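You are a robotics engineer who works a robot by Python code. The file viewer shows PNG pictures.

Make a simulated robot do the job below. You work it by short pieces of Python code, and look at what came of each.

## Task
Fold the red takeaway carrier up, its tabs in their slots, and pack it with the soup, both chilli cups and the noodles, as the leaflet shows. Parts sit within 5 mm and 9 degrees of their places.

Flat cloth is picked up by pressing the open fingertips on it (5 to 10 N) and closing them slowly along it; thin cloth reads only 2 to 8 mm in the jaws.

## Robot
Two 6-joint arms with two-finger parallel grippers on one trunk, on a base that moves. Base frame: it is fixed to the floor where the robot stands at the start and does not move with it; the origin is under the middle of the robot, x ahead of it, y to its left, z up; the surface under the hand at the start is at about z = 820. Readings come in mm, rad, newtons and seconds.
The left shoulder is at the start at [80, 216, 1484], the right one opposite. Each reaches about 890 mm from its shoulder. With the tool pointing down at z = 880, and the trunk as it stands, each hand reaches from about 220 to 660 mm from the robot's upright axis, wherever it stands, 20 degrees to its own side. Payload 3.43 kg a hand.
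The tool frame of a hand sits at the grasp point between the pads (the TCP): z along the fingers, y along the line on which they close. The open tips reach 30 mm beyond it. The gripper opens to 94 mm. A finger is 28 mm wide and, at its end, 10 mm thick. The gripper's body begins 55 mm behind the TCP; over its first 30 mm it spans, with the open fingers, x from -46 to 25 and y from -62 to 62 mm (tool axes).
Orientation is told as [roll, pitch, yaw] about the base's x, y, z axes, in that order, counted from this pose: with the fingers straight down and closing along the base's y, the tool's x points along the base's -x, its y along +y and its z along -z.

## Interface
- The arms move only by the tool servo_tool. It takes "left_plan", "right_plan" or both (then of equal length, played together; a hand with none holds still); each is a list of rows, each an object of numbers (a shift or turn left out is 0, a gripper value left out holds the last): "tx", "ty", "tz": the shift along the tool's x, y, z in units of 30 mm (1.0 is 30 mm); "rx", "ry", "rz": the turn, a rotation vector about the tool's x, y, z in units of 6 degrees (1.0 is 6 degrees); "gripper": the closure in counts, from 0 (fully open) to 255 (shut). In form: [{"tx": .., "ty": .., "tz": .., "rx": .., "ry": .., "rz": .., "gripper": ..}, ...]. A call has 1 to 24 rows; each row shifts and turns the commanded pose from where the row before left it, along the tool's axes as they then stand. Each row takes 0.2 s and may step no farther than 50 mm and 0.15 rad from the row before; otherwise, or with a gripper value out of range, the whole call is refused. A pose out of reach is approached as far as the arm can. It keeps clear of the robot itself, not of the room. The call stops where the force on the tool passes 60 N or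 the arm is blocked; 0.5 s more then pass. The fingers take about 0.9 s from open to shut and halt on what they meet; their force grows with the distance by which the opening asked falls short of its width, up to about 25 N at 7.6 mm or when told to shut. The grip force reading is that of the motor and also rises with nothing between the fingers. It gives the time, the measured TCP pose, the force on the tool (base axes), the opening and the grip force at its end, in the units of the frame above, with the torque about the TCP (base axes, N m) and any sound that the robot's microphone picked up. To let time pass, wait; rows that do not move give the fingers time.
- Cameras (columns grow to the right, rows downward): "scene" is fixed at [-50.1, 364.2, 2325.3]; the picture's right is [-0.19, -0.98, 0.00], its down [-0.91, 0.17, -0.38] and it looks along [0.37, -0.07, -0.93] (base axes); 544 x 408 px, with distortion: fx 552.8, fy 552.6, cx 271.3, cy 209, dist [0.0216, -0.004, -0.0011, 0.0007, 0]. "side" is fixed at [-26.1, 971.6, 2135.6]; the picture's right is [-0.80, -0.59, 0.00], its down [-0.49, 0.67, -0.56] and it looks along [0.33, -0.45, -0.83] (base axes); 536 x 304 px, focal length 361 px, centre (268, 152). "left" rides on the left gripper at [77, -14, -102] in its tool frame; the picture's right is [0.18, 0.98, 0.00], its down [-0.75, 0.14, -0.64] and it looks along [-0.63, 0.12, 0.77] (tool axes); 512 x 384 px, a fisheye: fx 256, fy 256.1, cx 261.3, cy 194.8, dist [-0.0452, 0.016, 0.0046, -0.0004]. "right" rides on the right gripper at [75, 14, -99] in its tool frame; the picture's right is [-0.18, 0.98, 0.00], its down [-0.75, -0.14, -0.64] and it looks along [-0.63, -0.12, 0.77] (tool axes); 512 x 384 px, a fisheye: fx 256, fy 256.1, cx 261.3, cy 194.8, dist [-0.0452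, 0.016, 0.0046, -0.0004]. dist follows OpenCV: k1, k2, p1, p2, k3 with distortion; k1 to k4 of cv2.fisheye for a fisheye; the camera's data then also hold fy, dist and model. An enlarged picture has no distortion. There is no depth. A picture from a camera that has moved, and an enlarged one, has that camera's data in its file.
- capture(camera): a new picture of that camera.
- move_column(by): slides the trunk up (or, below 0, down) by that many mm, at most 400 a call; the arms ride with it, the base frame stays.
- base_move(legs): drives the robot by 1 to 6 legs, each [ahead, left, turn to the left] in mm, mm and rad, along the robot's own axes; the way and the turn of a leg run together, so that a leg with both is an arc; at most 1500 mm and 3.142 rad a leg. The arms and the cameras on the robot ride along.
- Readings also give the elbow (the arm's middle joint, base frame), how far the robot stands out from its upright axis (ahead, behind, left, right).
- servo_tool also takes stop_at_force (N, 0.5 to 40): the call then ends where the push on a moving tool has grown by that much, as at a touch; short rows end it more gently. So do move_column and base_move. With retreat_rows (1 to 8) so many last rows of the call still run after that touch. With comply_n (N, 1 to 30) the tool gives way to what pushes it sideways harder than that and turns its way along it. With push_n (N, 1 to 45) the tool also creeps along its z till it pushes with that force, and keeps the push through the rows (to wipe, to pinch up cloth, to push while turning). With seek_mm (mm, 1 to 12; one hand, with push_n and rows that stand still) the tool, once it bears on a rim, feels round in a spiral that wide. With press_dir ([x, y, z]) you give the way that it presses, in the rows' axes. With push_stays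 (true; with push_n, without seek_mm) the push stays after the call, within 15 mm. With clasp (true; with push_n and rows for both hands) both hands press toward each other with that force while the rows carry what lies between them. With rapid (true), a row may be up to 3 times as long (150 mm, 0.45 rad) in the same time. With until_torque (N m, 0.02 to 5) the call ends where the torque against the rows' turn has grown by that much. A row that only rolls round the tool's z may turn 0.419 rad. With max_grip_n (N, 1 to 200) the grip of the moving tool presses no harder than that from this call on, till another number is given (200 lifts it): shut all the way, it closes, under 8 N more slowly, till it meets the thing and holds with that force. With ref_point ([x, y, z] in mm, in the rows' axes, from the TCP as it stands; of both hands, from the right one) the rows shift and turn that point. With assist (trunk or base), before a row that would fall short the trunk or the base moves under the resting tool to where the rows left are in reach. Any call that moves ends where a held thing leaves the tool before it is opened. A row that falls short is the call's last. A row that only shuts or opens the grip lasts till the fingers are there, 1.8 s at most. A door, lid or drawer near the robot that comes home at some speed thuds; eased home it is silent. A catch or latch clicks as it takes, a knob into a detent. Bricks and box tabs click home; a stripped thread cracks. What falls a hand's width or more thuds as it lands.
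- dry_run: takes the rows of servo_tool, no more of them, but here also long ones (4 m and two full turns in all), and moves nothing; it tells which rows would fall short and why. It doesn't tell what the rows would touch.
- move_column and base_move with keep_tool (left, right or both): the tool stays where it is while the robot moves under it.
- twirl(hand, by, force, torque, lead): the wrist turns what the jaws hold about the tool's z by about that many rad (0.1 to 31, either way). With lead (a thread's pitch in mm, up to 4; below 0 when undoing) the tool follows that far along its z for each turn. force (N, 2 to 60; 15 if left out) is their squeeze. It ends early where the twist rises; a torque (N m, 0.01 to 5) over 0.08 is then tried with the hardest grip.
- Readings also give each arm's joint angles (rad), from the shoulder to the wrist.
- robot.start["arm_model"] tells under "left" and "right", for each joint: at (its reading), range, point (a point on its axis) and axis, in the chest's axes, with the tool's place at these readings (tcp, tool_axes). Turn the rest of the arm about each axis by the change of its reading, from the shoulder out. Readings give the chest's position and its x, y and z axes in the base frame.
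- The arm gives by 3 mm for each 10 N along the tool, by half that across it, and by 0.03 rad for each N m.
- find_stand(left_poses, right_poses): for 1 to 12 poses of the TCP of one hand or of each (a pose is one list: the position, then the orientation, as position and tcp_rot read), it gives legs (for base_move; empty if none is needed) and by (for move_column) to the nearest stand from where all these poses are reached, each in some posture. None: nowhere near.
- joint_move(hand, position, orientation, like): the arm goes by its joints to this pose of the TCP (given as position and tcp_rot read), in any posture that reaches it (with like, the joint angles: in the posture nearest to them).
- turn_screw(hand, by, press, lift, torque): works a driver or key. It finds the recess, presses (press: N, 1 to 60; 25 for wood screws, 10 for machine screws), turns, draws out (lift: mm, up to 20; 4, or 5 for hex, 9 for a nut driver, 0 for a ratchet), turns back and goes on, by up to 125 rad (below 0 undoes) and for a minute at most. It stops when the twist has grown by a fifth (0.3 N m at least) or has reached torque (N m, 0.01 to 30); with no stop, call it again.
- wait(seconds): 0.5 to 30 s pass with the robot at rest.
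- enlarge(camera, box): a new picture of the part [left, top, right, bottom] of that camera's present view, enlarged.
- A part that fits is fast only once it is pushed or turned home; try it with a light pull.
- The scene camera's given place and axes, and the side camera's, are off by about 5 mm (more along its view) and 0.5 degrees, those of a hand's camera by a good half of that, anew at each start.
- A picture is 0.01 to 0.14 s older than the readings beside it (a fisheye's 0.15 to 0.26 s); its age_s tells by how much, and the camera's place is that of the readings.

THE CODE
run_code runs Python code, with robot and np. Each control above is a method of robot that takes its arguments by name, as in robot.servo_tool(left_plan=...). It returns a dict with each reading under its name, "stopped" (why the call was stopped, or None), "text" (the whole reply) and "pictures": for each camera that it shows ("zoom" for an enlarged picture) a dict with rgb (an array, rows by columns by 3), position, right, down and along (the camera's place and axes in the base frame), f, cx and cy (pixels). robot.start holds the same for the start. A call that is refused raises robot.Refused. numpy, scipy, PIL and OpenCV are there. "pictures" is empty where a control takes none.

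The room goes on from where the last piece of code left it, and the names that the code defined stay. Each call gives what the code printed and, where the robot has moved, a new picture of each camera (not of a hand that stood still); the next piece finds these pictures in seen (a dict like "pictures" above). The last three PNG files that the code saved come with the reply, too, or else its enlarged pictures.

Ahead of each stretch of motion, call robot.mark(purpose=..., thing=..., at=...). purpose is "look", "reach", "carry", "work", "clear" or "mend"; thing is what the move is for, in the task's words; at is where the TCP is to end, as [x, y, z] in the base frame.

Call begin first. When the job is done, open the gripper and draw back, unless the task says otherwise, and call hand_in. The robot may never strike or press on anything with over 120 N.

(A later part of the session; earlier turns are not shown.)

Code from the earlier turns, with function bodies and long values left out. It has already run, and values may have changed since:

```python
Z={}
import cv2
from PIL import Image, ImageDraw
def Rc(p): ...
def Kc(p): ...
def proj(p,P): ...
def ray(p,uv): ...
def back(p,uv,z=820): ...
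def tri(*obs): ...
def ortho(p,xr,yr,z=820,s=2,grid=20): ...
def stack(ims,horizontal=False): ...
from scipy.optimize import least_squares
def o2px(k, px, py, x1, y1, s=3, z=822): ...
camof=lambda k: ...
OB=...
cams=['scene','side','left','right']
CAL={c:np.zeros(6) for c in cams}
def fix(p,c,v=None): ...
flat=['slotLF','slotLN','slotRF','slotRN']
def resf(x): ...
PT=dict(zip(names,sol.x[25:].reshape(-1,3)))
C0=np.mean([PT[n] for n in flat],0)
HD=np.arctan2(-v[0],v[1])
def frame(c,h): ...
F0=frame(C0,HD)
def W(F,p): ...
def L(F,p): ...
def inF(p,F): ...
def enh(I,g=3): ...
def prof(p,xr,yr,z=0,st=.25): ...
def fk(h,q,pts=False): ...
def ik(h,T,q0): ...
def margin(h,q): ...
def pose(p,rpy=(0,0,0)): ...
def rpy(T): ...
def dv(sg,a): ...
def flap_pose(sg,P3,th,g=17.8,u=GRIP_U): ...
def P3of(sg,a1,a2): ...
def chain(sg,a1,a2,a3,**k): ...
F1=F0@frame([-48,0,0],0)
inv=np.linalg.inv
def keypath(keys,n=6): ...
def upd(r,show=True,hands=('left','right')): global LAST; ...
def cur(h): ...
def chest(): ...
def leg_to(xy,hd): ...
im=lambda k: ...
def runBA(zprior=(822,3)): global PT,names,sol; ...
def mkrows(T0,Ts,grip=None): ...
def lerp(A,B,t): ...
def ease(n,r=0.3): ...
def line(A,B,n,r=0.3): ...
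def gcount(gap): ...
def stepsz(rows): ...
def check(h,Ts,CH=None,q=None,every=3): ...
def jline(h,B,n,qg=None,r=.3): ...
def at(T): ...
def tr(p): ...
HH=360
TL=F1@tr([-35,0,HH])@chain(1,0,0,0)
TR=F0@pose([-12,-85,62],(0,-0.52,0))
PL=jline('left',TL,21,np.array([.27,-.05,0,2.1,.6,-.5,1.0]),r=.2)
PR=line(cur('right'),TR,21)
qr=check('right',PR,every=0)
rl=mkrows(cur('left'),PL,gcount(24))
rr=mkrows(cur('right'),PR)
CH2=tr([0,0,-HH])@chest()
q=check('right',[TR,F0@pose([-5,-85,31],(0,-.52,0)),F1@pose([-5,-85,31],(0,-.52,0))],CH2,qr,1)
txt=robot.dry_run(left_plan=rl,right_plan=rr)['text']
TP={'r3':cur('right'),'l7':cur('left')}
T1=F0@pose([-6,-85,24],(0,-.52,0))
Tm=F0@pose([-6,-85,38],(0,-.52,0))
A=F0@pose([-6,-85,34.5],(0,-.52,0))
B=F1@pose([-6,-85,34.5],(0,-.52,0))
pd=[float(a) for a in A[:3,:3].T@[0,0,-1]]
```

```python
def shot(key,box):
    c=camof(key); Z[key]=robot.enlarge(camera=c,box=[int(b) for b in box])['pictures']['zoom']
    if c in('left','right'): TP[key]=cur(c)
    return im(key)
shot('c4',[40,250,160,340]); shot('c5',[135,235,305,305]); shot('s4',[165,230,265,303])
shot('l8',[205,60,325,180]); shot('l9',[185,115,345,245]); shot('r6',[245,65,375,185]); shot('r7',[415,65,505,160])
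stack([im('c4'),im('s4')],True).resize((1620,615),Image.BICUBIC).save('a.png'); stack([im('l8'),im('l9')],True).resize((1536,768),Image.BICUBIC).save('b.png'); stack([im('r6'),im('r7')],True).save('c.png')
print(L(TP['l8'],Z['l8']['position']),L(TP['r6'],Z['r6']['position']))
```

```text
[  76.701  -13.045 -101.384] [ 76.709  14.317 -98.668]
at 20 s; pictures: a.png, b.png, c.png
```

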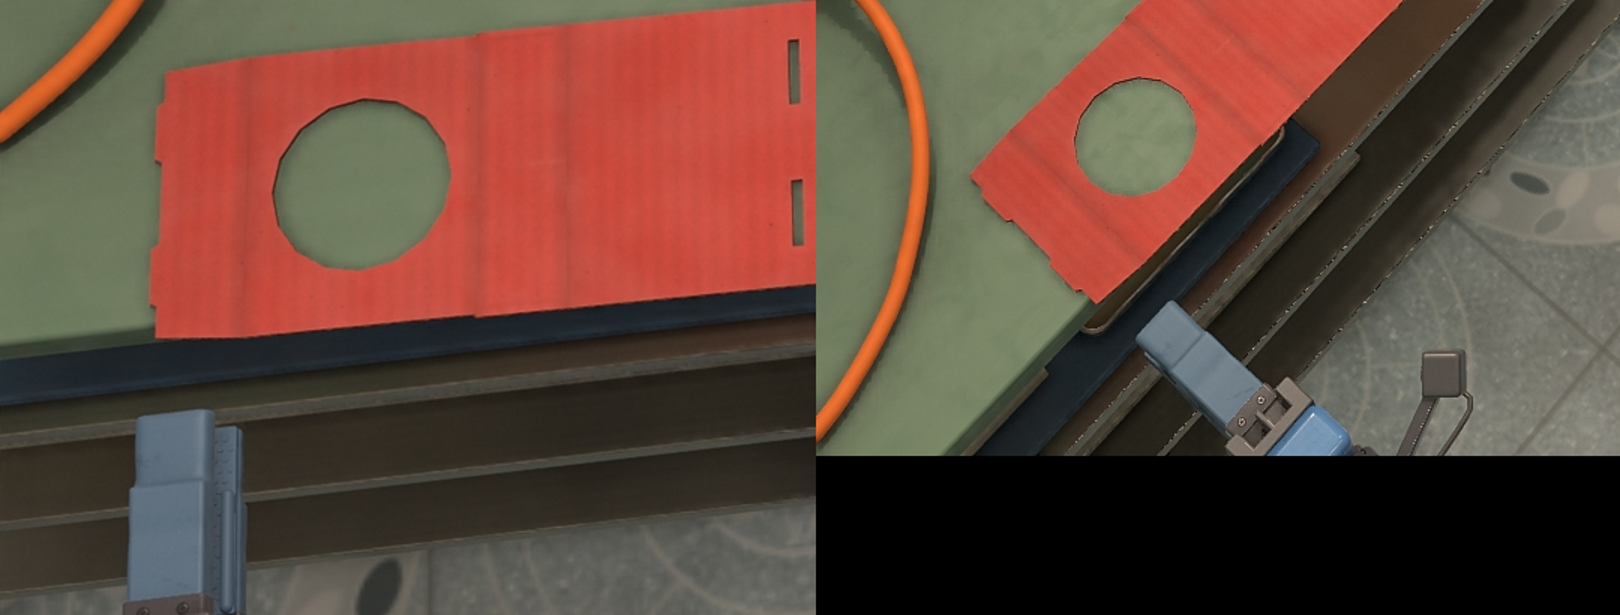

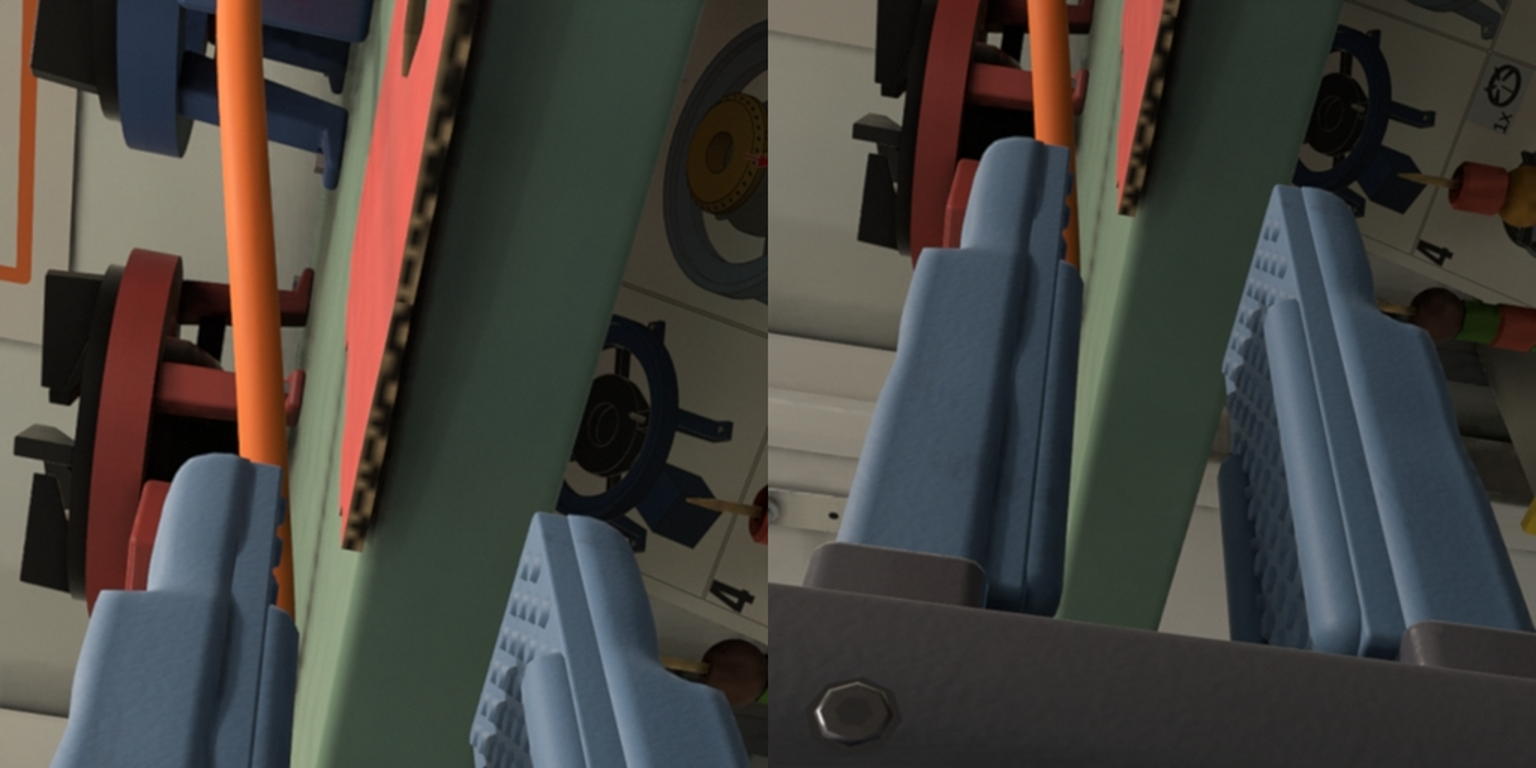

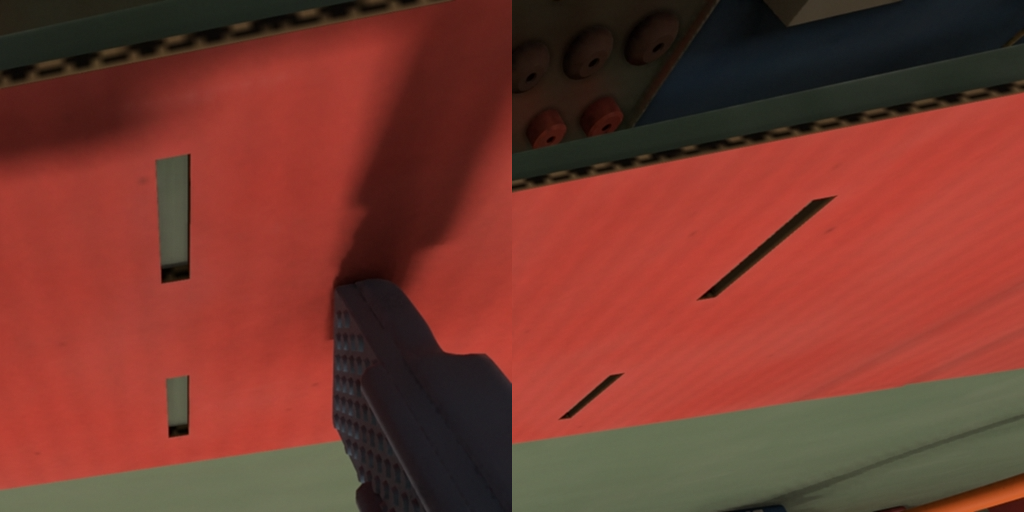

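```python
for k in('l7','l8','l9','r3','r4','r6','r7'): print(k,Z[k]['position'],Z[k]['along'])
TP['l0']=pose(robot.start['left_position'],robot.start['left_tcp_rot']); TP['r0']=pose(robot.start['right_position'],robot.start['right_tcp_rot'])
for k in('l0','l7','l8','r0','r3','r6'): print(k,L(TP[k],Z[k]['position']))
Z['l00']=robot.capture(camera='left')['pictures']['left']; TP['l00']=cur('left')
for k in('l0','l00','r0'): print(k,(Rc(Z[k])@TP[k][:3,:3]).round(4))
print(robot.capture(camera='left')['text'])
def crop(k,uv,r=20,s=8):
    I=im(k).crop((int(uv[0])-r,int(uv[1])-r,int(uv[0])+r,int(uv[1])+r)).resize((2*r*s,2*r*s),Image.BICUBIC); d=ImageDraw.Draw(I)
    x=(uv[0]-int(uv[0])+r+.5)*s; y=(uv[1]-int(uv[1])+r+.5)*s; d.line([(x-6,y),(x+6,y)],fill=(0,255,255)); d.line([(x,y-6),(x,y+6)],fill=(0,255,255)); return I
```

```text
l7 [218.7 773.7 833.5] [ 0.807  0.579 -0.116]
l8 [218.8 773.  833.7] [ 0.808  0.578 -0.116]
l9 [218.8 773.  833.7] [ 0.808  0.578 -0.116]
r3 [328.4 468.3 931.6] [ 0.918 -0.18  -0.353]
r4 [328.4 468.3 931.6] [ 0.918 -0.18  -0.353]
r6 [287.5 470.1 902.7] [ 0.924 -0.18  -0.338]
r7 [287.5 470.1 902.7] [ 0.924 -0.18  -0.338]
l0 [  77.499  -13.6   -101.078]
l7 [  77.259  -11.544 -102.143]
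l8 [  76.701  -13.045 -101.384]
r0 [ 76.284  14.476 -98.624]
r3 [ 76.836  14.308 -99.671]
r6 [ 76.709  14.317 -98.668]
l0 [[ 0.183  0.983 -0.001]
 [-0.754  0.14  -0.641]
 [-0.63   0.118  0.767]]
l00 [[ 0.183  0.983  0.003]
 [-0.754  0.142 -0.642]
 [-0.631  0.115  0.767]]
r0 [[-0.184  0.983 -0.   ]
 [-0.753 -0.141 -0.643]
 [-0.632 -0.118  0.766]]
taken
at 20 s; pictures: none, as the robot has not moved
```

```python
NOM={'left':dict(position=np.array([77,-13.7,-101.8]),R=Rc(Z['l0'])@TP['l0'][:3,:3]),'right':dict(position=np.array([75.4,14.2,-99]),R=Rc(Z['r0'])@TP['r0'][:3,:3])}
def toolcam(k,v=None):
    c=camof(k); q=dict(Z[k]); q['position']=NOM[c]['position']; q['right'],q['down'],q['along']=NOM[c]['R']; return fix(q,c,v)
# carrier model points: g=[slot v, slot u, half len, half wid, corner u, corner v, hole v, chilli u]
G0=np.array([61.3,30,14,2.3,56,318.7,237.7,29])
def mp(n,g):
    sg=1 if 'L' in n[:5] else -1
    if n[:4]=='slot':
        su=1 if n[5]=='F' else -1; p=np.array([su*g[1],sg*g[0],0.])
        if len(n)>6: p+=[g[2]*(1 if n[6]=='+' else -1),g[3]*(1 if n[7]=='+' else -1),0]
        return p
    if n[0]=='c': return np.array([g[4]*(1 if n[2]=='F' else -1),sg*g[5],-3. if n.endswith('b') else 0.])
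    if n=='hL': return np.array([0,g[6],0.])
    return np.array([g[7]*(1 if n[2]=='F' else -1),-g[6],0.])
CO=[(0,n,k,uv) for n in list(OB)[:10] for k,uv in OB[n]]
def slot4(ep,n,k,pts,dx=0):  # near-right, near-left, far-left, far-right
    for sfx,uv in zip(('--','-+','++','+-'),pts): CO.append((ep,n+sfx,k,(uv[0]-dx,uv[1])))
slot4(0,'slotRN','r3',[(170,133),(197.5,127),(204.5,251),(181,256)]); slot4(0,'slotRF','r3',[(191,355.5),(210,352),(213.5,415),(196.5,418)])
slot4(0,'slotLN','r4',[(831,151),(858,145),(743,277),(721,282)],512); slot4(0,'slotLF','r4',[(635,385),(653,381.5),(598,444.5),(583,447.5)],512)
slot4(1,'slotRN','r6',[(156,160),(190,154),(189.5,278),(161.5,283)]); slot4(1,'slotRF','r6',[(166,379),(189,375),(188.5,434),(168.5,437.5)])
slot4(1,'slotLN','r7',[(812,200),(837,195.5),(716,296),(696,300)],512); slot4(1,'slotLF','r7',[(609,376),(625,373),(571,417),(559,419)],512)
h15=lambda x,y,dx=0:((x+.5)/1.5-.5-dx,(y+.5)/1.5-.5)
CO+=[(0,'cRN','r5',(62,252)),(0,'cRF','r5',(303,342)),(0,'cLN','l7',(733-512,380)),
(1,'cLN','c4',h15(156,337)),(1,'cLF','c4',h15(166,72)),(1,'hL','c4',h15(362,184.5)),(1,'slotLF','c4',h15(794.5,71.5)),(1,'slotLN','c4',h15(797.5,212.5)),
(1,'cLN','s4',h15(1099,303,544)),(1,'cLF','s4',h15(970,176,544)),(1,'hL','s4',h15(1135.5,137,544)),
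(1,'cLN','l8',h15(341,548)),(1,'cLNb','l8',h15(363,551))]
FO=[('l8',h15(280,466),-1,24.0),('l8',h15(535,513),1,24.0),('l6',(701-512,8),-1,94.1),('l1',(129,438),-1,94.1),('l2',(14,470),1,94.1),
    ('r3',(359,364),1,94.1),('r6',(334.5,286),1,94.1),('r5',(496,293),-1,94.1),('r1',(98,325),-1,94.1),('r1',(439,265),1,94.1)]
FREE=[n for n in OB if n[:4] in('tray','leaf','soup') or n in('chA','chB')]
EP={0:[C0[0],C0[1],HD],1:[F1[0,3],F1[1,3],HD]}
GEO=G0.copy(); ZT=823.; FW=np.array([11.,30.]); DP={}
skey=lambda k:(camof(k),)+tuple(np.round(Z[k]['position'],1))
def BA(show=True):
    global GEO,ZT,FW
    st=sorted({skey(k) for k in [o[2] for o in CO]+[k for n in FREE for k,_ in OB[n]] if k[0] in 'lr'}); eps=sorted(EP)
    x0=np.r_[np.concatenate([CAL[c] for c in cams]),ZT,GEO,FW,np.ravel([EP[e] for e in eps]),np.ravel([PT[n] for n in FREE]),np.ravel([DP.get(s,np.zeros(6)) for s in st])]
    def un(x):
        V={c:x[6*i:6*i+6] for i,c in enumerate(cams)}; i=35
        E=dict(zip(eps,x[i:i+3*len(eps)].reshape(-1,3))); i+=3*len(eps)
        P=dict(zip(FREE,x[i:i+3*len(FREE)].reshape(-1,3))); i+=3*len(FREE)
        return V,x[24],x[25:33],x[33:35],E,P,dict(zip(st,x[i:].reshape(-1,6)))
    def f(x,lab=False):
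        V,z,g,fw,E,P,D=un(x); r=[]; cc={}; out=[]
        def cam(k):
            if k not in cc: cc[k]=fix(Z[k],None,V[camof(k)]+D.get(skey(k),0))
            return cc[k]
        for c in cams:
            s=1 if c in('scene','side') else .55
            r+=list(V[c][:3]/(s*np.array([3.5,3.5,6])))+list(V[c][3:]/(s*0.007))
        for s in st: r+=list(D[s][:3]/.5)+list(D[s][3:]/.0015)
        r+=[(z-823)/1,(fw[0]-12)/3,(fw[1]-30)/.5]+list((g-G0)/2)
        FF={e:frame([E[e][0],E[e][1],z],E[e][2]) for e in eps}
        for e,n,k,uv in CO:
            d=proj(cam(k),W(FF[e],mp(n,g)))[0]-uv; r+=list(d/(1.5 if n[0]=='c' else .8)); out.append((e,n,k,d))
        for n in FREE:
            for k,uv in OB[n]:
                d=proj(cam(k),P[n])[0]-uv; r+=list(d/(1 if k[1]=='0' else 2)); out.append((9,n,k,d))
        for k,uv,s,gap in FO:
            d=proj(toolcam(k,V[camof(k)]),[fw[0],s*gap/2,fw[1]])[0]-uv; r+=list(d/2); out.append((8,'finger',k,d))
        return out if lab else np.array(r)
    s=least_squares(f,x0,x_scale='jac',loss='soft_l1',max_nfev=25)
    V,ZT,GEO,FW,E,P,D=un(s.x); CAL.update(V); EP.update(E); PT.update(P); DP.update(D)
    if show:
        for c in cams: print(c,CAL[c][:3],np.degrees(CAL[c][3:]))
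        print('cost',s.cost,'z',ZT,'geo',GEO,'fw',FW)
        for e in eps: print('ep',e,L(F0,[EP[e][0],EP[e][1],ZT]),np.degrees(EP[e][2]-HD))
        for o in f(s.x,True):
            if np.abs(o[3]).max()>3: print('  big',o)
def FE(e): return frame([EP[e][0],EP[e][1],ZT],EP[e][2])
def cam(k): return fix(Z[k],None,CAL[camof(k)]+DP.get(skey(k),0))
import time; t=time.time(); BA(); print(time.time()-t)
for n in FREE: print(n,PT[n].round(1))
```

```text
scene [2.402 0.241 3.377] [ 0.066 -0.254  0.017]
side [-0.201 -0.833 -5.187] [ 0.04   0.261 -0.006]
left [-2.118  1.157  1.926] [0.052 0.212 0.216]
right [ -3.189   0.603 -10.63 ] [-0.045  0.125 -0.085]
cost 41.042066458499875 z 821.8263866042968 geo [ 61.273  30.046  13.837   2.316  55.665 318.897 237.949  28.975] fw [14.35  28.805]
ep 0 [ 0.051 -3.025  0.499] -0.06686215017833376
ep 1 [-42.498  -4.118   0.499] -1.0882423791165248
  big (9, 'trayNL', 'lf', array([-3.258,  2.1  ]))
  big (8, 'finger', 'l8', array([4.53, 0.76]))
  big (8, 'finger', 'l8', array([-7.739, -2.771]))
9.239846467971802
trayNL [564.9 -43.8 823.5]
trayFL [762.1 -58.4 828. ]
trayNR [ 543.9 -342.1  825.3]
chA [591.4 -80.6 882.1]
chB [ 585.7 -201.8  881.1]
soup [ 634.4 -291.5  897.8]
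leafBR [617.1  51.8 823.9]
leafTR [ 764.5   46.9 1085.6]
leafTL [ 778.   466.1 1086.4]
leafBL [629.4 470.6 824. ]
trayFR [ 740.8 -355.   828.3]
at 20 s; pictures: none, as the robot has not moved
```

```python
FO=[(k,uv,s,g+1.2) for k,uv,s,g in FO]; BA()
for k,yr in(('c1',(280,320)),('c1',(80,120)),('c2',(-20,20)),('c3',(-230,-190)),('s2',(-320,-280)),('s1',(280,320)),('l6',(270,310)),('r5',(-320,-280)),('r1',(-120,-80)),('l2',(-20,20)),('l3',(250,300))):
    p=inF(cam(k),F0); xs=np.arange(-100,-78,.25); ys=np.arange(*yr,1.); Y,X=np.meshgrid(ys,xs)
    uv=proj(p,np.c_[X.ravel(),Y.ravel(),np.full(X.size,ZT-3-C0[2])]).astype(np.float32)
    a=cv2.remap(p['rgb'].astype(np.float32),uv[:,0].reshape(X.shape),uv[:,1].reshape(X.shape),cv2.INTER_LINEAR).mean(1)[:,1]
    print(k,yr,a[::4].round().astype(int))
print(np.arange(-100,-78,1))
```

```text
scene [2.449 0.234 2.917] [ 0.069 -0.252  0.021]
side [-0.187 -0.859 -5.681] [ 0.038  0.256 -0.001]
left [-2.358  1.396  1.486] [0.034 0.213 0.215]
right [ -3.041   0.807 -11.147] [-0.051  0.128 -0.082]
cost 35.70454526302281 z 822.1950438869162 geo [ 61.268  30.046  13.837   2.316  55.67  318.888 237.987  28.978] fw [13.808 29.667]
ep 0 [-0.199 -2.994  0.867] -0.06427762209765062
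ep 1 [-42.803  -4.066   0.867] -1.096395868402125
  big (9, 'trayNL', 'lf', array([-3.305,  2.131]))
  big (8, 'finger', 'l8', array([-4.056, -2.01 ]))
c1 (280, 320) [ 42  42  41  41  40  40  39  68  73  72  73  74  74  88 108 120 125 125 125 125 124 124]
c1 (80, 120) [ 38  37  36  36  35  33  58  74  72  72  72  72  86 109 124 135 135 135 136 136 136 135]
c2 (-20, 20) [ 53  53  53  53  53  55  66  69  69  71  74  74  94 114 131 139 139 138 138 138 138 138]
c3 (-230, -190) [54 54 53 53 54 68 73 72 72 71 69 74 80 84 86 85 84 84 84 83 83 83]
s2 (-320, -280) [ 64  64  64  67  69  69  69  70  69  68  73  90 104 113 115 114 113 113 112 112 112 111]
s1 (280, 320) [ 32  35  38  41  43  44  54  75  75  76  76  77  78  77  96 117 132 138 136 136 135 134]
l6 (270, 310) [ 57  57  57  58  58  58  58  58  58  58  58  59  66  86 104 122 132 133 132 131 130 130]
r5 (-320, -280) [ 0  0  0  0  0  0  0  0  0  0  0  1  7 14 22 28 36 41 49 56 63 70]
r1 (-120, -80) [ 42  42  42  42  42  42  49  54  53  52  51  55  75  91 107 111 112 112 111 111 110 110]
l2 (-20, 20) [105 105 107 106 107 109 110 111 109 110 111 111 106  92 108 112 112 112 112 112 112 112]
l3 (250, 300) [ 0  0  0  5 10 15 20 26 31 36 41 47 53 55 53 63 70 75 80 85 90 95]
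[-100  -99  -98  -97  -96  -95  -94  -93  -92  -91  -90  -89  -88  -87  -86  -85  -84  -83  -82  -81  -80  -79]
at 20 s; pictures: none, as the robot has not moved
```

```python
F2=F0@frame([-51.5,-4,0.87],-0.001)
A=cur('right'); B=F2@inv(FE(1))@A; print(L(F0,B[:3,3]))
pd=[float(a) for a in (F0@pose([0,0,0],(0,-.52,0)))[:3,:3].T@[0,0,-1]]
robot.mark(purpose="work",thing="red takeaway carrier",at=at(B))
r=upd(robot.servo_tool(right_plan=mkrows(A,line(A,B,6)),push_n=12,press_dir=pd,push_stays=True))
shot('c6',[40,250,160,340]); shot('c7',[215,225,315,300]); shot('s5',[165,230,265,303])
shot('l10',[205,60,325,180]); shot('r8',[245,65,375,185]); shot('r9',[415,65,505,160])
stack([im('c6'),im('s5'),im('c7')],True).save('a.png'); stack([im('l10'),im('r8'),im('r9')],True).save('b.png')
```

```text
[-60.522 -85.776  35.475]
t 21.3 stopped: None
  left F0pos [-157.3  303.2   -0.9] rot [-1.567, -0.003, 1.503] F [0.1, 0.4, 0.6] M [-0.03, 0.03, -0.02] gap 24.0 gf 0.0 q [0.272, -0.216, 0.0, 2.086, 0.764, -0.407, 0.845]
  right F0pos [-59.2 -84.   33.8] rot [0.002, -0.544, -0.054] F [4.6, 0.3, 13.0] M [-0.09, -0.2, 0.02] gap 94.1 gf 0.0 q [-0.244, 0.543, 0.0, 1.812, -0.124, -1.82, 0.171]
  * right_still pressing with 12
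  * right joints allow a turn about the tool's z of [2.793, -3.142]
at 21 s; pictures: scene, right, side, a.png, b.png
```

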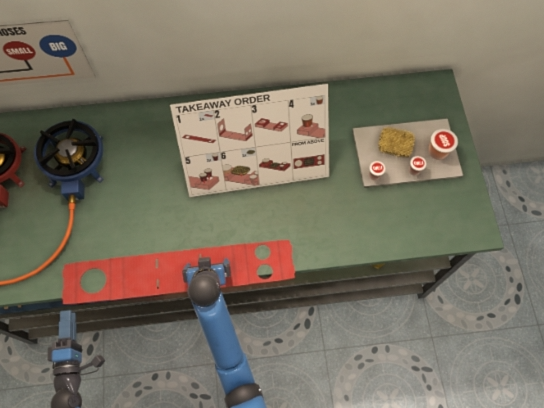

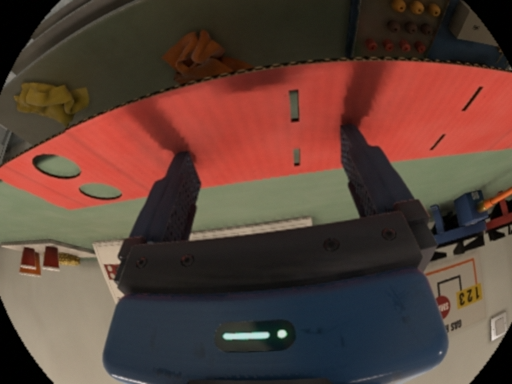

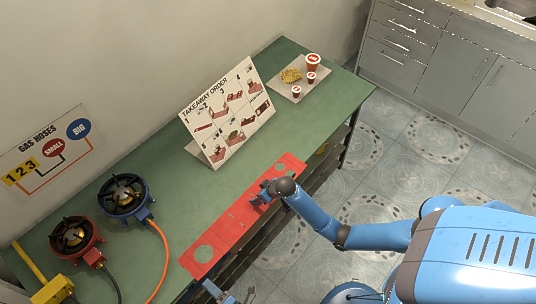

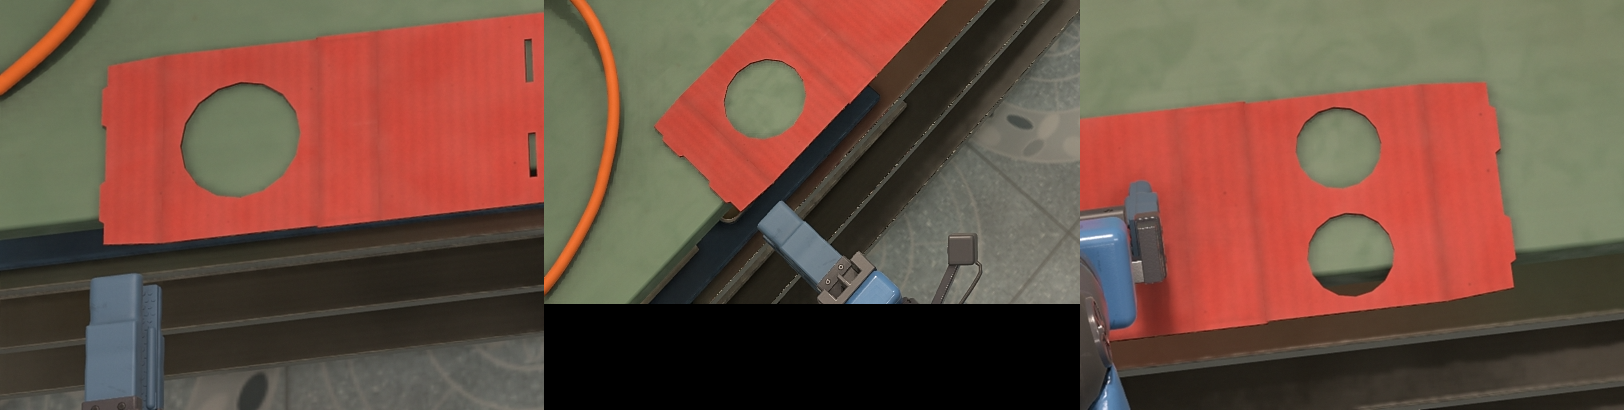

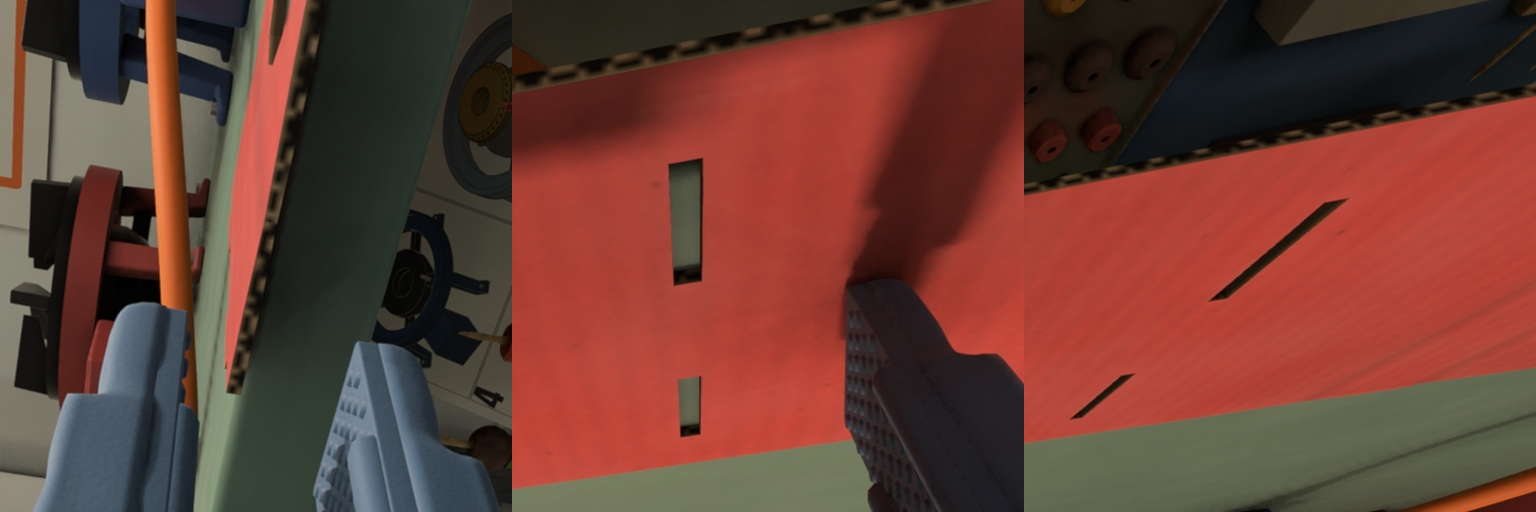

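```python
EP[2]=np.array([F2[0,3],F2[1,3],HD])
slot4(2,'slotRN','r8',[(668,164),(703,158),(702,280),(674,285.5)],512); slot4(2,'slotRF','r8',[(678.5,379.5),(701,375.5),(700.5,434),(680.5,437.5)],512)
slot4(2,'slotLN','r9',[(1324,202.5),(1349,198),(1227,297),(1208,301)],1024); slot4(2,'slotLF','r9',[(1120,376),(1136,373),(1082,417),(1070,419)],1024)
CO+=[(2,'cLN','c6',(103.5,244)),(2,'cLF','c6',(108,66.5)),(2,'hL','c6',(240,139.5)),(2,'slotLF','c6',(529,60.5)),(2,'slotLN','c6',(533,154.5)),
(2,'cLN','s5',(737-544,209)),(2,'cLF','s5',(654-544,126)),(2,'hL','s5',(764.5-544,98.5)),(2,'cLN','l10',(226,392)),(2,'cLNb','l10',(242,394.5)),
(2,'cRF','c7',(1485-1080,82)),(2,'cRN','c7',(1514-1080,287.5)),(2,'hRF','c7',(1338.5-1080,147.5)),(2,'hRN','c7',(1351-1080,254.5))]
BA()
for k in('l7','l8','l10'):
    p=cam(k); q=toolcam(k); R=Rc(p).T@Rc(q); print(k,'TCP by camera',L(FE(2),p['position']-R@q['position']),'reading',L(FE(2),TP[k][:3,3]))
print('commanded',L(FE(2),(tr([0,0,-HH])@TL)[:3,3]))
# fingertip as seen by fixed cameras
print(L(FE(2),back(cam('c6'),[(90,279),(142,275),(87,325),(138,322)],ZT-1.5+22)))
print(L(FE(2),back(cam('s5'),[(757-544,226),(780-544,201)],ZT-1.5+20)))
```

```text
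scene [1.559 0.064 2.661] [ 0.072 -0.279  0.009]
side [ 0.094 -0.952 -6.176] [0.039 0.269 0.012]
left [-2.338  1.665  1.383] [0.026 0.213 0.21 ]
right [ -2.956   1.181 -11.226] [-0.1    0.163 -0.1  ]
cost 45.00654889984879 z 822.4048577099392 geo [ 61.236  30.03   13.825   2.32   55.67  318.893 238.011  28.982] fw [13.623 29.562]
ep 0 [-0.142 -2.884  1.077] -0.07352700548704945
ep 1 [-42.769  -3.932   1.077] -1.1099864640838837
ep 2 [-50.157  -3.446   1.077] -0.39173806674666817
  big (0, 'cLF', 's1', array([-3.027,  2.073]))
  big (2, 'cLN', 's5', array([3.66 , 2.223]))
  big (9, 'trayNL', 'lf', array([-3.225,  2.156]))
  big (8, 'finger', 'l8', array([-4.534, -2.064]))
l7 TCP by camera [-108.658  306.5     -2.066] reading [-108.47   306.975   -0.605]
l8 TCP by camera [-108.814  306.254   -2.572] reading [-109.079  305.727   -1.905]
l10 TCP by camera [-109.027  306.4     -2.641] reading [-109.193  305.919   -2.005]
commanded [-107.427  304.518   -2.577]
[[ -81.046  319.26    20.5  ]
 [ -82.157  288.913   20.5  ]
 [-108.135  320.274   20.5  ]
 [-109.78   290.705   20.5  ]]
[[-80.692 319.481  18.5  ]
 [-80.456 292.695  18.5  ]]
at 21 s; pictures: none, as the robot has not moved
```

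```python
FC=FE(2); GRIP_U=-72.
def P3of(sg,a1,a2): return np.array([0,sg*154.6,-1.5])+36*dv(sg,a1)+93.45*dv(sg,a1+a2)
def flap_pose(sg,P3,th,g=17.8,u=None):
    u=GRIP_U if u is None else u
    T=np.eye(4); x=-dv(sg,th); z=np.array([1.,0,0]); T[:3,:3]=np.c_[x,np.cross(z,x),z]
    T[:3,3]=np.array(P3)+g*dv(sg,th)+[u,0,0]; return T
CMD={}
A=cur('left'); A[:3,3]=W(FC,[-109,306.1,-2.3]); CMD['left']=A
def go(left=None,right=None,lg=None,rg=None,show=True,**k):
    a={}
    if left is not None: a['left_plan']=mkrows(CMD['left'],left,lg)
    if right is not None: a['right_plan']=mkrows(CMD['right'],right,rg)
    r=upd(robot.servo_tool(**a,**k),show)
    for h,P in(('left',left),('right',right)):
        if P is not None: CMD[h]=P[-1] if r['stopped'] is None and 'push_n' not in k else cur(h)
    return r
B=FC@chain(1,0,0,0)
robot.mark(purpose="reach",thing="carrier's left end flap",at=at(B))
r=go(left=line(A,B,7),lg=gcount(14),stop_at_force=5)
if r['stopped'] is None: r=go(left=[B,B],lg=255)
print(L(FC,cur('left')[:3,3]))
stack([shot('l11',[205,60,325,180]),shot('c8',[50,270,140,338])],True).save('a.png')
```

```text
t 23.4 stopped: None
  left F0pos [-121.3  297.3   -0. ] rot [-1.572, -0.003, 1.494] F [-0.2, 0.6, 0.0] M [0.02, -0.05, 0.02] gap 14.1 gf 0.0 q [0.23, -0.119, 0.0, 1.995, 0.693, -0.389, 0.913]
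  right F0pos [-59.6 -84.   33.8] rot [0.001, -0.543, -0.054] F [3.5, -0.2, 12.4] M [-0.06, -0.13, -0.02] gap 94.1 gf 0.0 q [-0.244, 0.543, 0.0, 1.812, -0.124, -1.822, 0.173]
  * right_still pressing with 12
  * left joints allow a turn about the tool's z of [3.84, -2.094]
t 24.4 stopped: None
  left F0pos [-120.8  300.2    1.2] rot [-1.575, -0.002, 1.496] F [0.7, -0.2, 1.0] M [-0.05, 0.04, 0.29] gap 1.8 gf 24.7 q [0.232, -0.119, 0.0, 1.997, 0.696, -0.389, 0.913]
  right F0pos [-59.7 -84.   33.8] rot [0.001, -0.543, -0.054] F [4.2, -0.4, 13.0] M [-0.09, -0.17, -0.03] gap 94.1 gf 0.1 q [-0.244, 0.543, 0.0, 1.812, -0.124, -1.822, 0.173]
  * left_mean force [0.04, -0.28, 0.76]
  * right_mean force [4.26, -0.49, 12.25]
  * right_still pressing with 12
  * left joints allow a turn about the tool's z of [3.84, -2.094]
[-72.685 303.121   0.095]
at 24 s; pictures: scene, left, side, a.png
```

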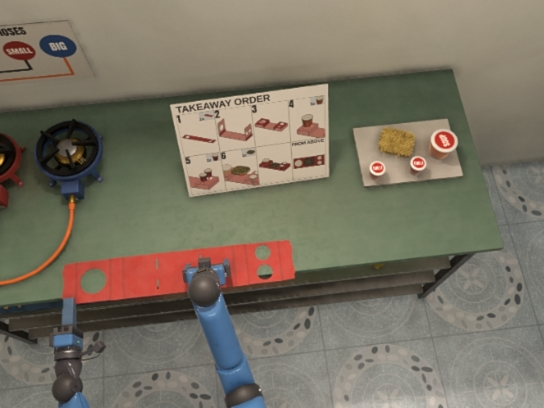

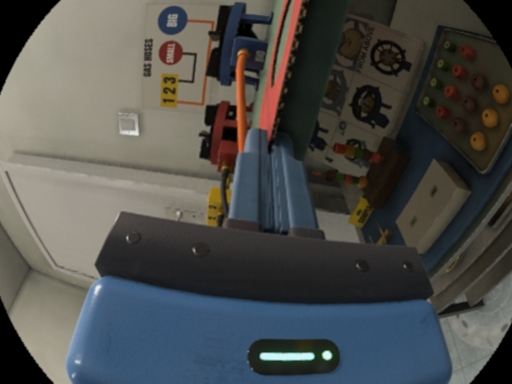

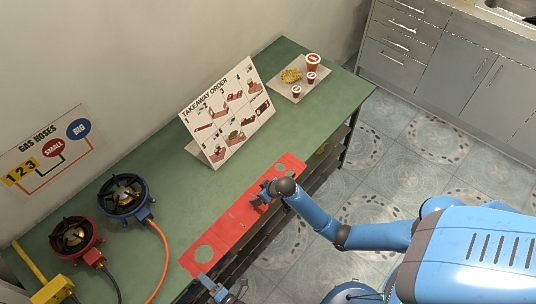

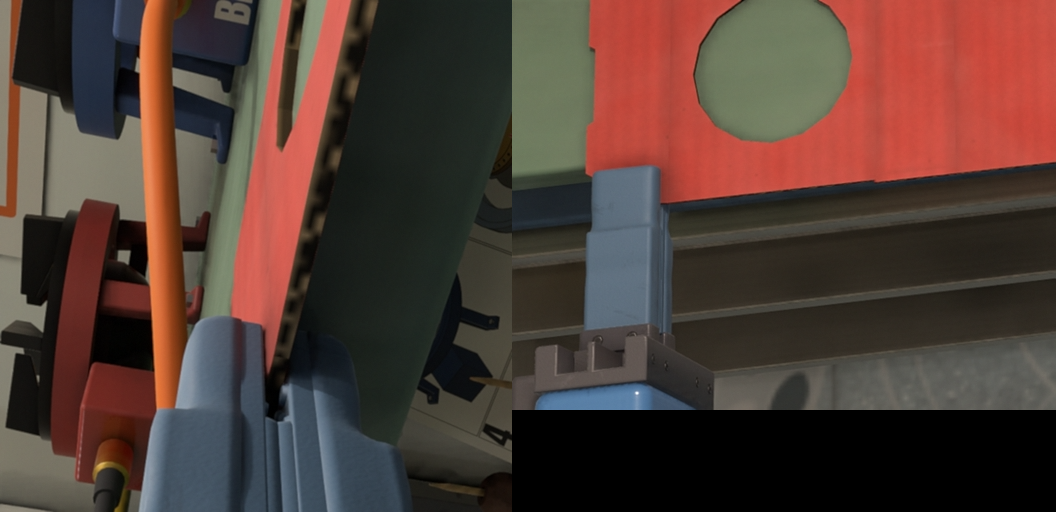

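```python
def outline(sg,a1,a2,a3,faces=(1.5,-1.5)):
    Ls=[]; P=np.array([0,sg*154.6,-1.5]); th=0
    for i,(a,l) in enumerate(zip((a1,a2,a3),(36,93.45,34.6))):
        th+=a; d=dv(sg,th); n=dv(sg,th+90); U=np.array([1.,0,0])
        if i==0: poly=[[(-60,0),(60,0),(60,l),(-60,l),(-60,0)]]
        if i==1:
            poly=[[(-59,0),(59,0),(59,l),(-59,l),(-59,0)]]; t=np.linspace(0,2*np.pi,17)
            poly+= [np.c_[cu+R*np.cos(t),47.2+R*np.sin(t)] for cu,R in ([(0,36)] if sg>0 else [(29,22),(-29,22)])]
        if i==2: poly=[[(-59,0),(59,0),(55.8,l),(43.5,l),(41.5,l+3),(18.5,l+3),(16.5,l),(-16.5,l),(-18.5,l+3),(-41.5,l+3),(-43.5,l),(-55.8,l),(-59,0)]]
        for f in faces:
            for pl in poly: Ls.append(np.array([P+u*U+s*d+f*n for u,s in pl]))
        P=P+l*d
    return Ls
def baseol():
    Ls=[np.array([(-60,-154.6,0),(60,-154.6,0),(60,154.6,0),(-60,154.6,0),(-60,-154.6,0)])]
    for n in flat: Ls.append(np.array([mp(n+s,GEO) for s in('--','-+','++','+-','--')]))
    return Ls
def over(p,F,Ls,s=1.5,col=(0,255,255),I=None):
    if I is None: I=Image.fromarray(p['rgb']); I=I.resize((int(I.width*s),int(I.height*s)),Image.BICUBIC)
    d=ImageDraw.Draw(I)
    for l in Ls:
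        P=W(F,np.array(keypath(l,6))); ok=(P-p['position'])@p['along']>10; uv=(proj(p,P)+.5)*s-.5
        for i in range(len(P)-1):
            if ok[i] and ok[i+1]: d.line([tuple(uv[i]),tuple(uv[i+1])],fill=col)
    return I
stack([over(cam(k),FC,baseol()+outline(1,0,0,0)) for k in('l11','c8')],True).save('a.png')
from scipy.interpolate import PchipInterpolator
def apath(keys,n,r=.2):
    keys=np.array(keys,float); s=np.r_[0,np.cumsum(np.abs(np.diff(keys,axis=0)).sum(1))]; return PchipInterpolator(s/s[-1],keys)(ease(n,r))
K1=[(0,0,0),(8,16,4),(45,23,8),(90,25,12)]
P1=[FC@chain(1,*a) for a in apath(K1,22)]
rows=mkrows(CMD['left'],P1); print(stepsz(rows)); check('left',P1); print(robot.dry_run(left_plan=rows)['text'])
```

```text
(np.float64(17.990666782807136), np.float64(0.13582152239019873))
   0 [-120.  299.    1.] [ 0.23 -0.12  0.    1.99  0.67 -0.39  0.92] 0.0001
   3 [-120.  296.   25.] [ 0.22 -0.1   0.    2.06  0.56 -0.45  0.81] 0.0
   6 [-120.  284.   61.] [ 0.18 -0.07  0.    2.15  0.38 -0.54  0.66] 0.0
   9 [-120.  255.  101.] [ 0.09 -0.03  0.    2.25  0.16 -0.65  0.48] 0.0
   12 [-121.  213.  131.] [-0.06  0.01  0.    2.3  -0.06 -0.75  0.26] 0.0
   15 [-121.  165.  143.] [-0.21  0.05  0.    2.31 -0.28 -0.81  0.03] 0.0
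   18 [-121.  118.  140.] [-0.36  0.08  0.    2.26 -0.48 -0.83 -0.18] 0.0
   21 [-121.  101.  134.] [-0.4   0.08  0.    2.23 -0.55 -0.83 -0.25] 0.0
  max dq 0.08 margin 0.25
every row is in reach
at 24 s; pictures: scene, side, a.png
```

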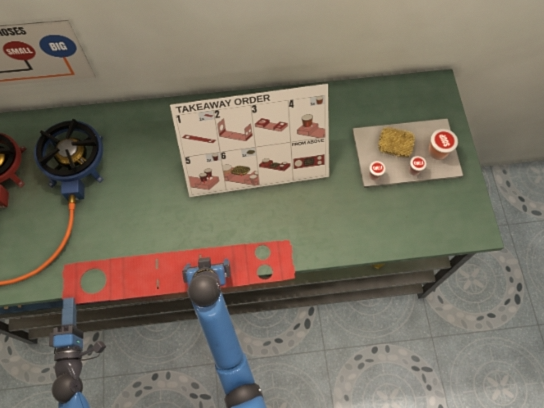

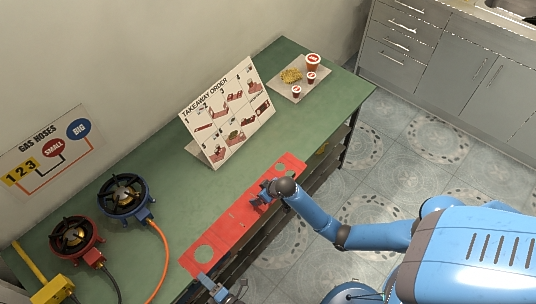

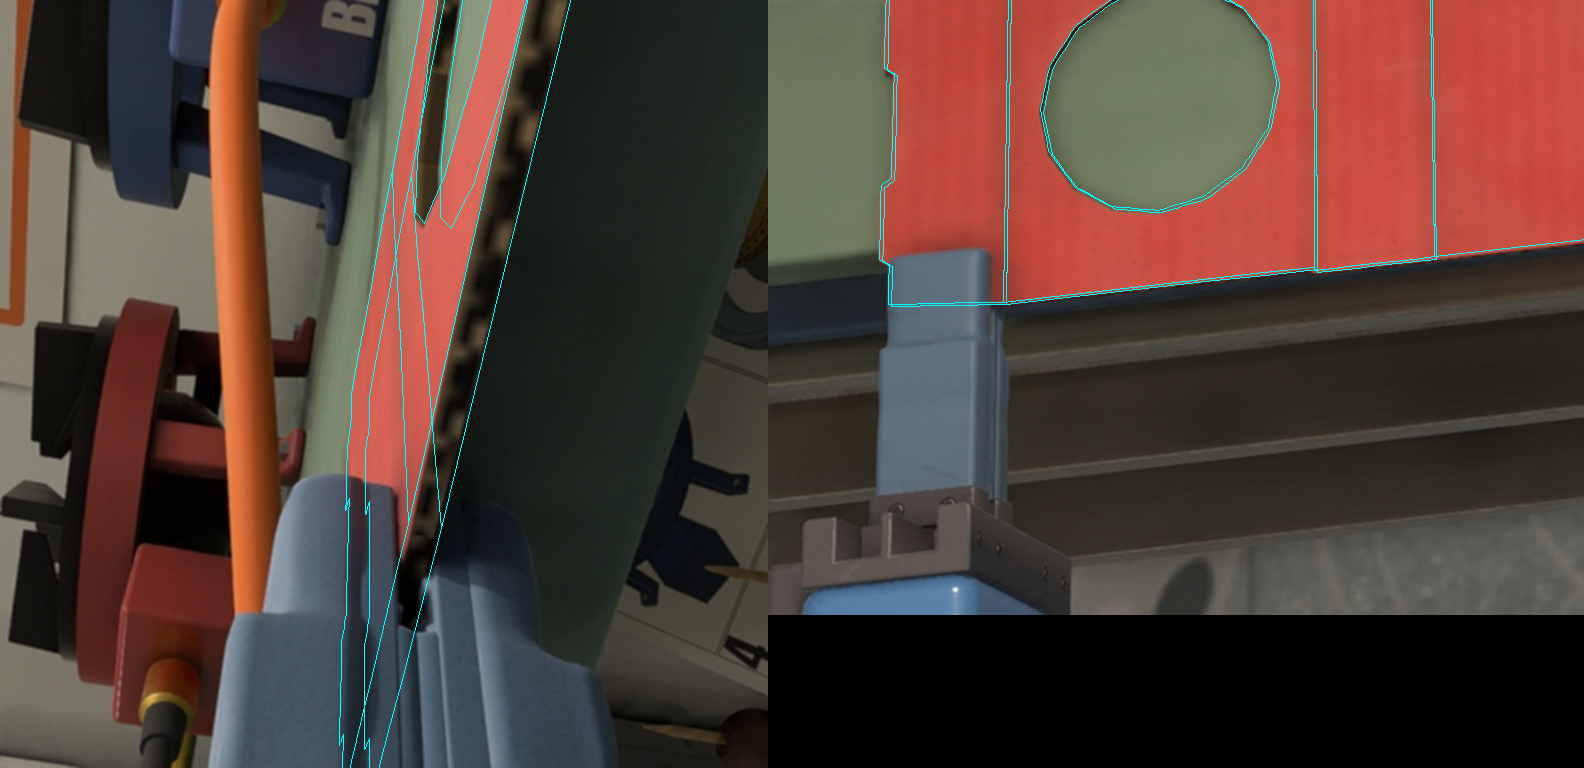

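```python
robot.mark(purpose="work",thing="carrier's left wall",at=at(P1[-1]))
r=go(left=P1,stop_at_force=15)
print(L(FC,cur('left')[:3,3]),L(FC,P1[-1][:3,3]))
def boxfor(c,P,m=8):
    p=robot.capture(camera=c)['pictures'][c]; uv=proj(fix(p,c),P); H,Wd=p['rgb'].shape[:2]
    lo=np.maximum(uv.min(0)-m,0); hi=np.minimum(uv.max(0)+m,[Wd,H]); return [lo[0],lo[1],hi[0],hi[1]]
NK=[20]
def look(c,P,m=8):
    NK[0]+=1; k={'scene':'c','side':'s','left':'l','right':'r'}[c]+str(NK[0]); shot(k,boxfor(c,P,m)); return k
Ls=baseol()+outline(1,*K1[-1]); PP=W(FC,np.vstack(outline(1,*K1[-1])+[[[-60,40,0],[60,40,0]]]))
ks=[look(c,PP) for c in('scene','side','left','right')]; print(ks)
stack([over(cam(k),FC,Ls) for k in ks[:2]],True).save('a.png'); stack([over(cam(k),FC,Ls) for k in ks[2:]],True).save('b.png')
```

```text
t 37.0 stopped: None
  left F0pos [-122.   102.4  135.5] rot [1.573, -0.924, -1.651] F [-1.3, 0.2, -1.8] M [-0.08, 0.16, 0.06] gap 1.8 gf 25.4 q [-0.403, 0.079, 0.0, 2.244, -0.538, -0.827, -0.264]
  right F0pos [-61.1 -85.   34.7] rot [0.001, -0.536, -0.052] F [2.7, 0.1, 12.5] M [-0.11, -0.1, -0.15] gap 94.1 gf 0.2 q [-0.243, 0.543, 0.0, 1.812, -0.122, -1.827, 0.171]
  * right_still pressing with 12
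  * left joints allow a turn about the tool's z of [2.618, -3.142]
[-72.607 105.381 134.395] [-72.    104.394 133.41 ]
['c21', 's22', 'l23', 'r24']
at 37 s; pictures: scene, left, side, a.png, b.png
```

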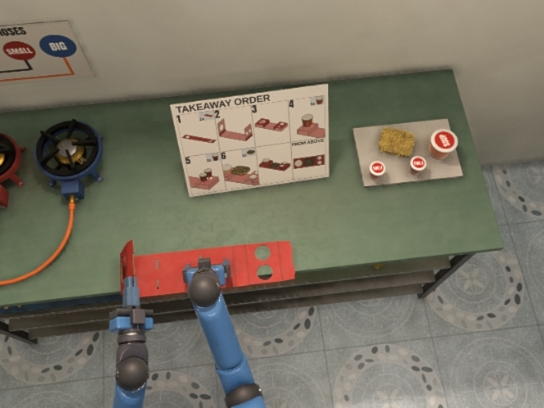

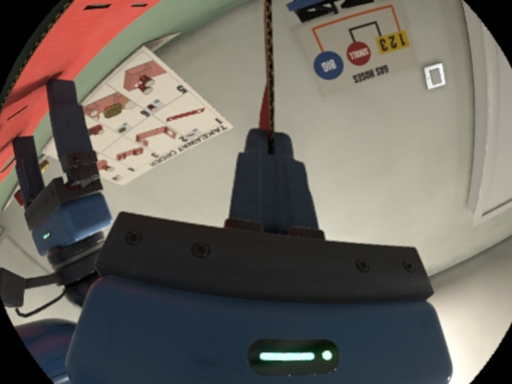

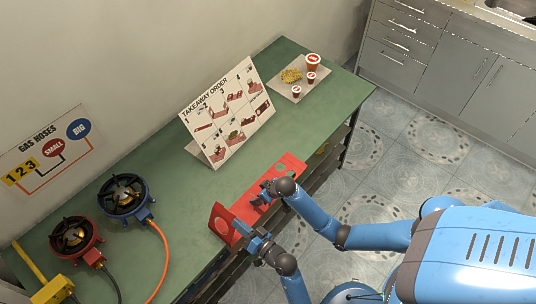

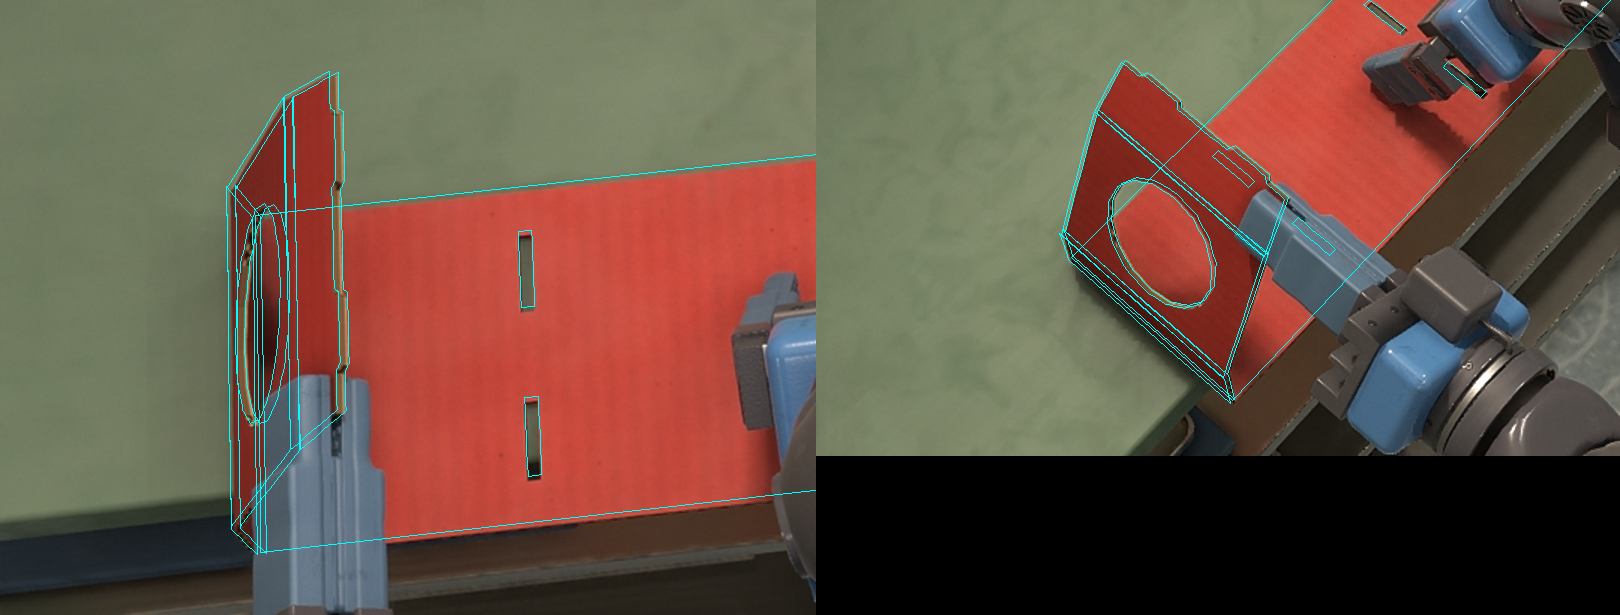

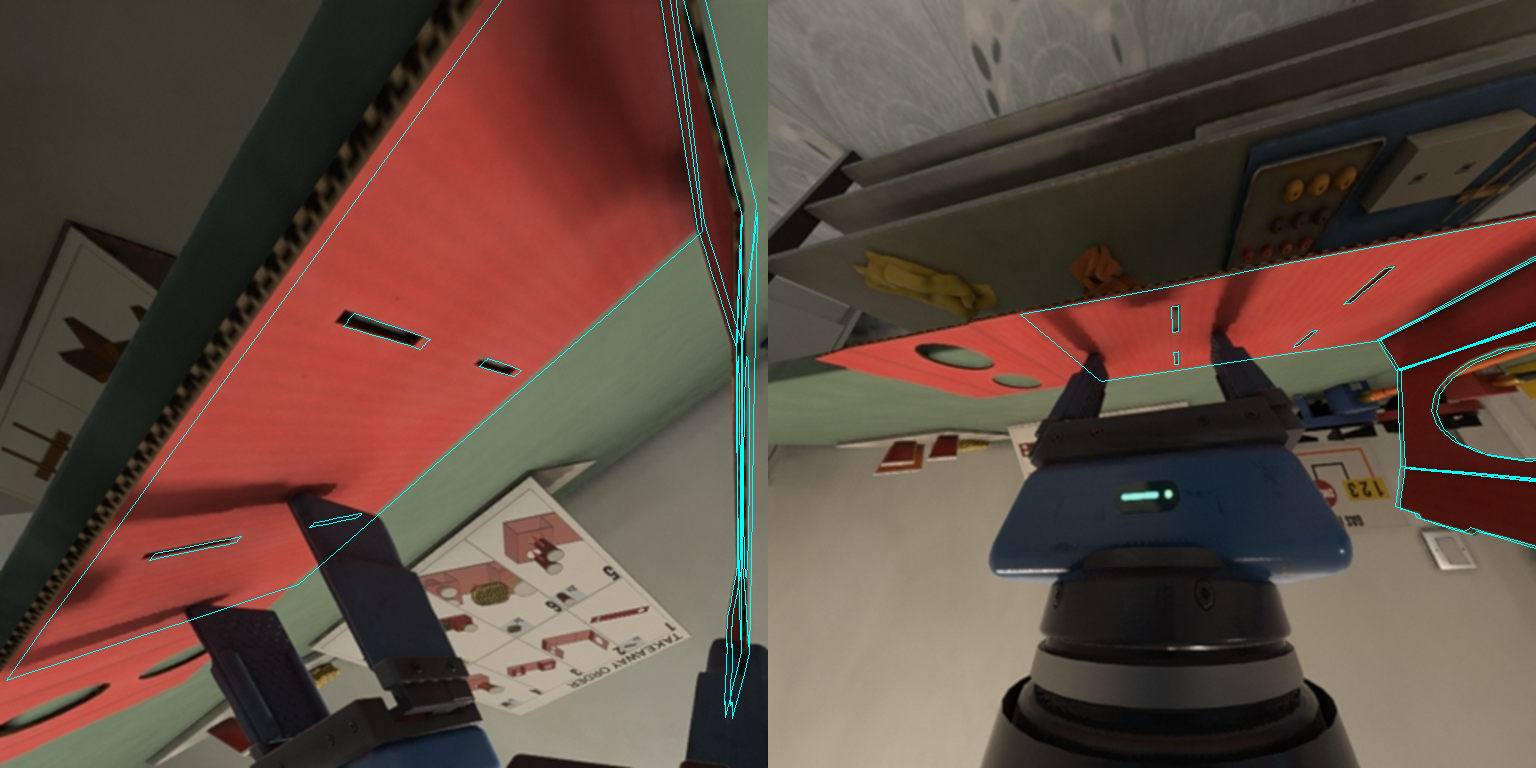

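```python
r=upd(robot.wait(seconds=1.0))
```

```text
t 38.0 stopped: None
  left F0pos [-121.7  102.4  135.5] rot [1.577, -0.925, -1.652] F [-1.7, 0.5, -1.4] M [-0.12, 0.16, 0.06] gap 1.8 gf 25.2 q [-0.401, 0.079, 0.0, 2.244, -0.538, -0.826, -0.264]
  right F0pos [-61.  -85.   34.7] rot [0.001, -0.538, -0.055] F [3.1, 0.2, 12.0] M [-0.11, -0.14, -0.14] gap 94.1 gf 0.0 q [-0.244, 0.543, 0.0, 1.812, -0.122, -1.827, 0.173]
  * left_mean force [-1.68, 0.77, -2.12]
  * right_mean force [2.53, -0.17, 12.33]
  * right_still pressing with 12
at 38 s; pictures: scene, side
```

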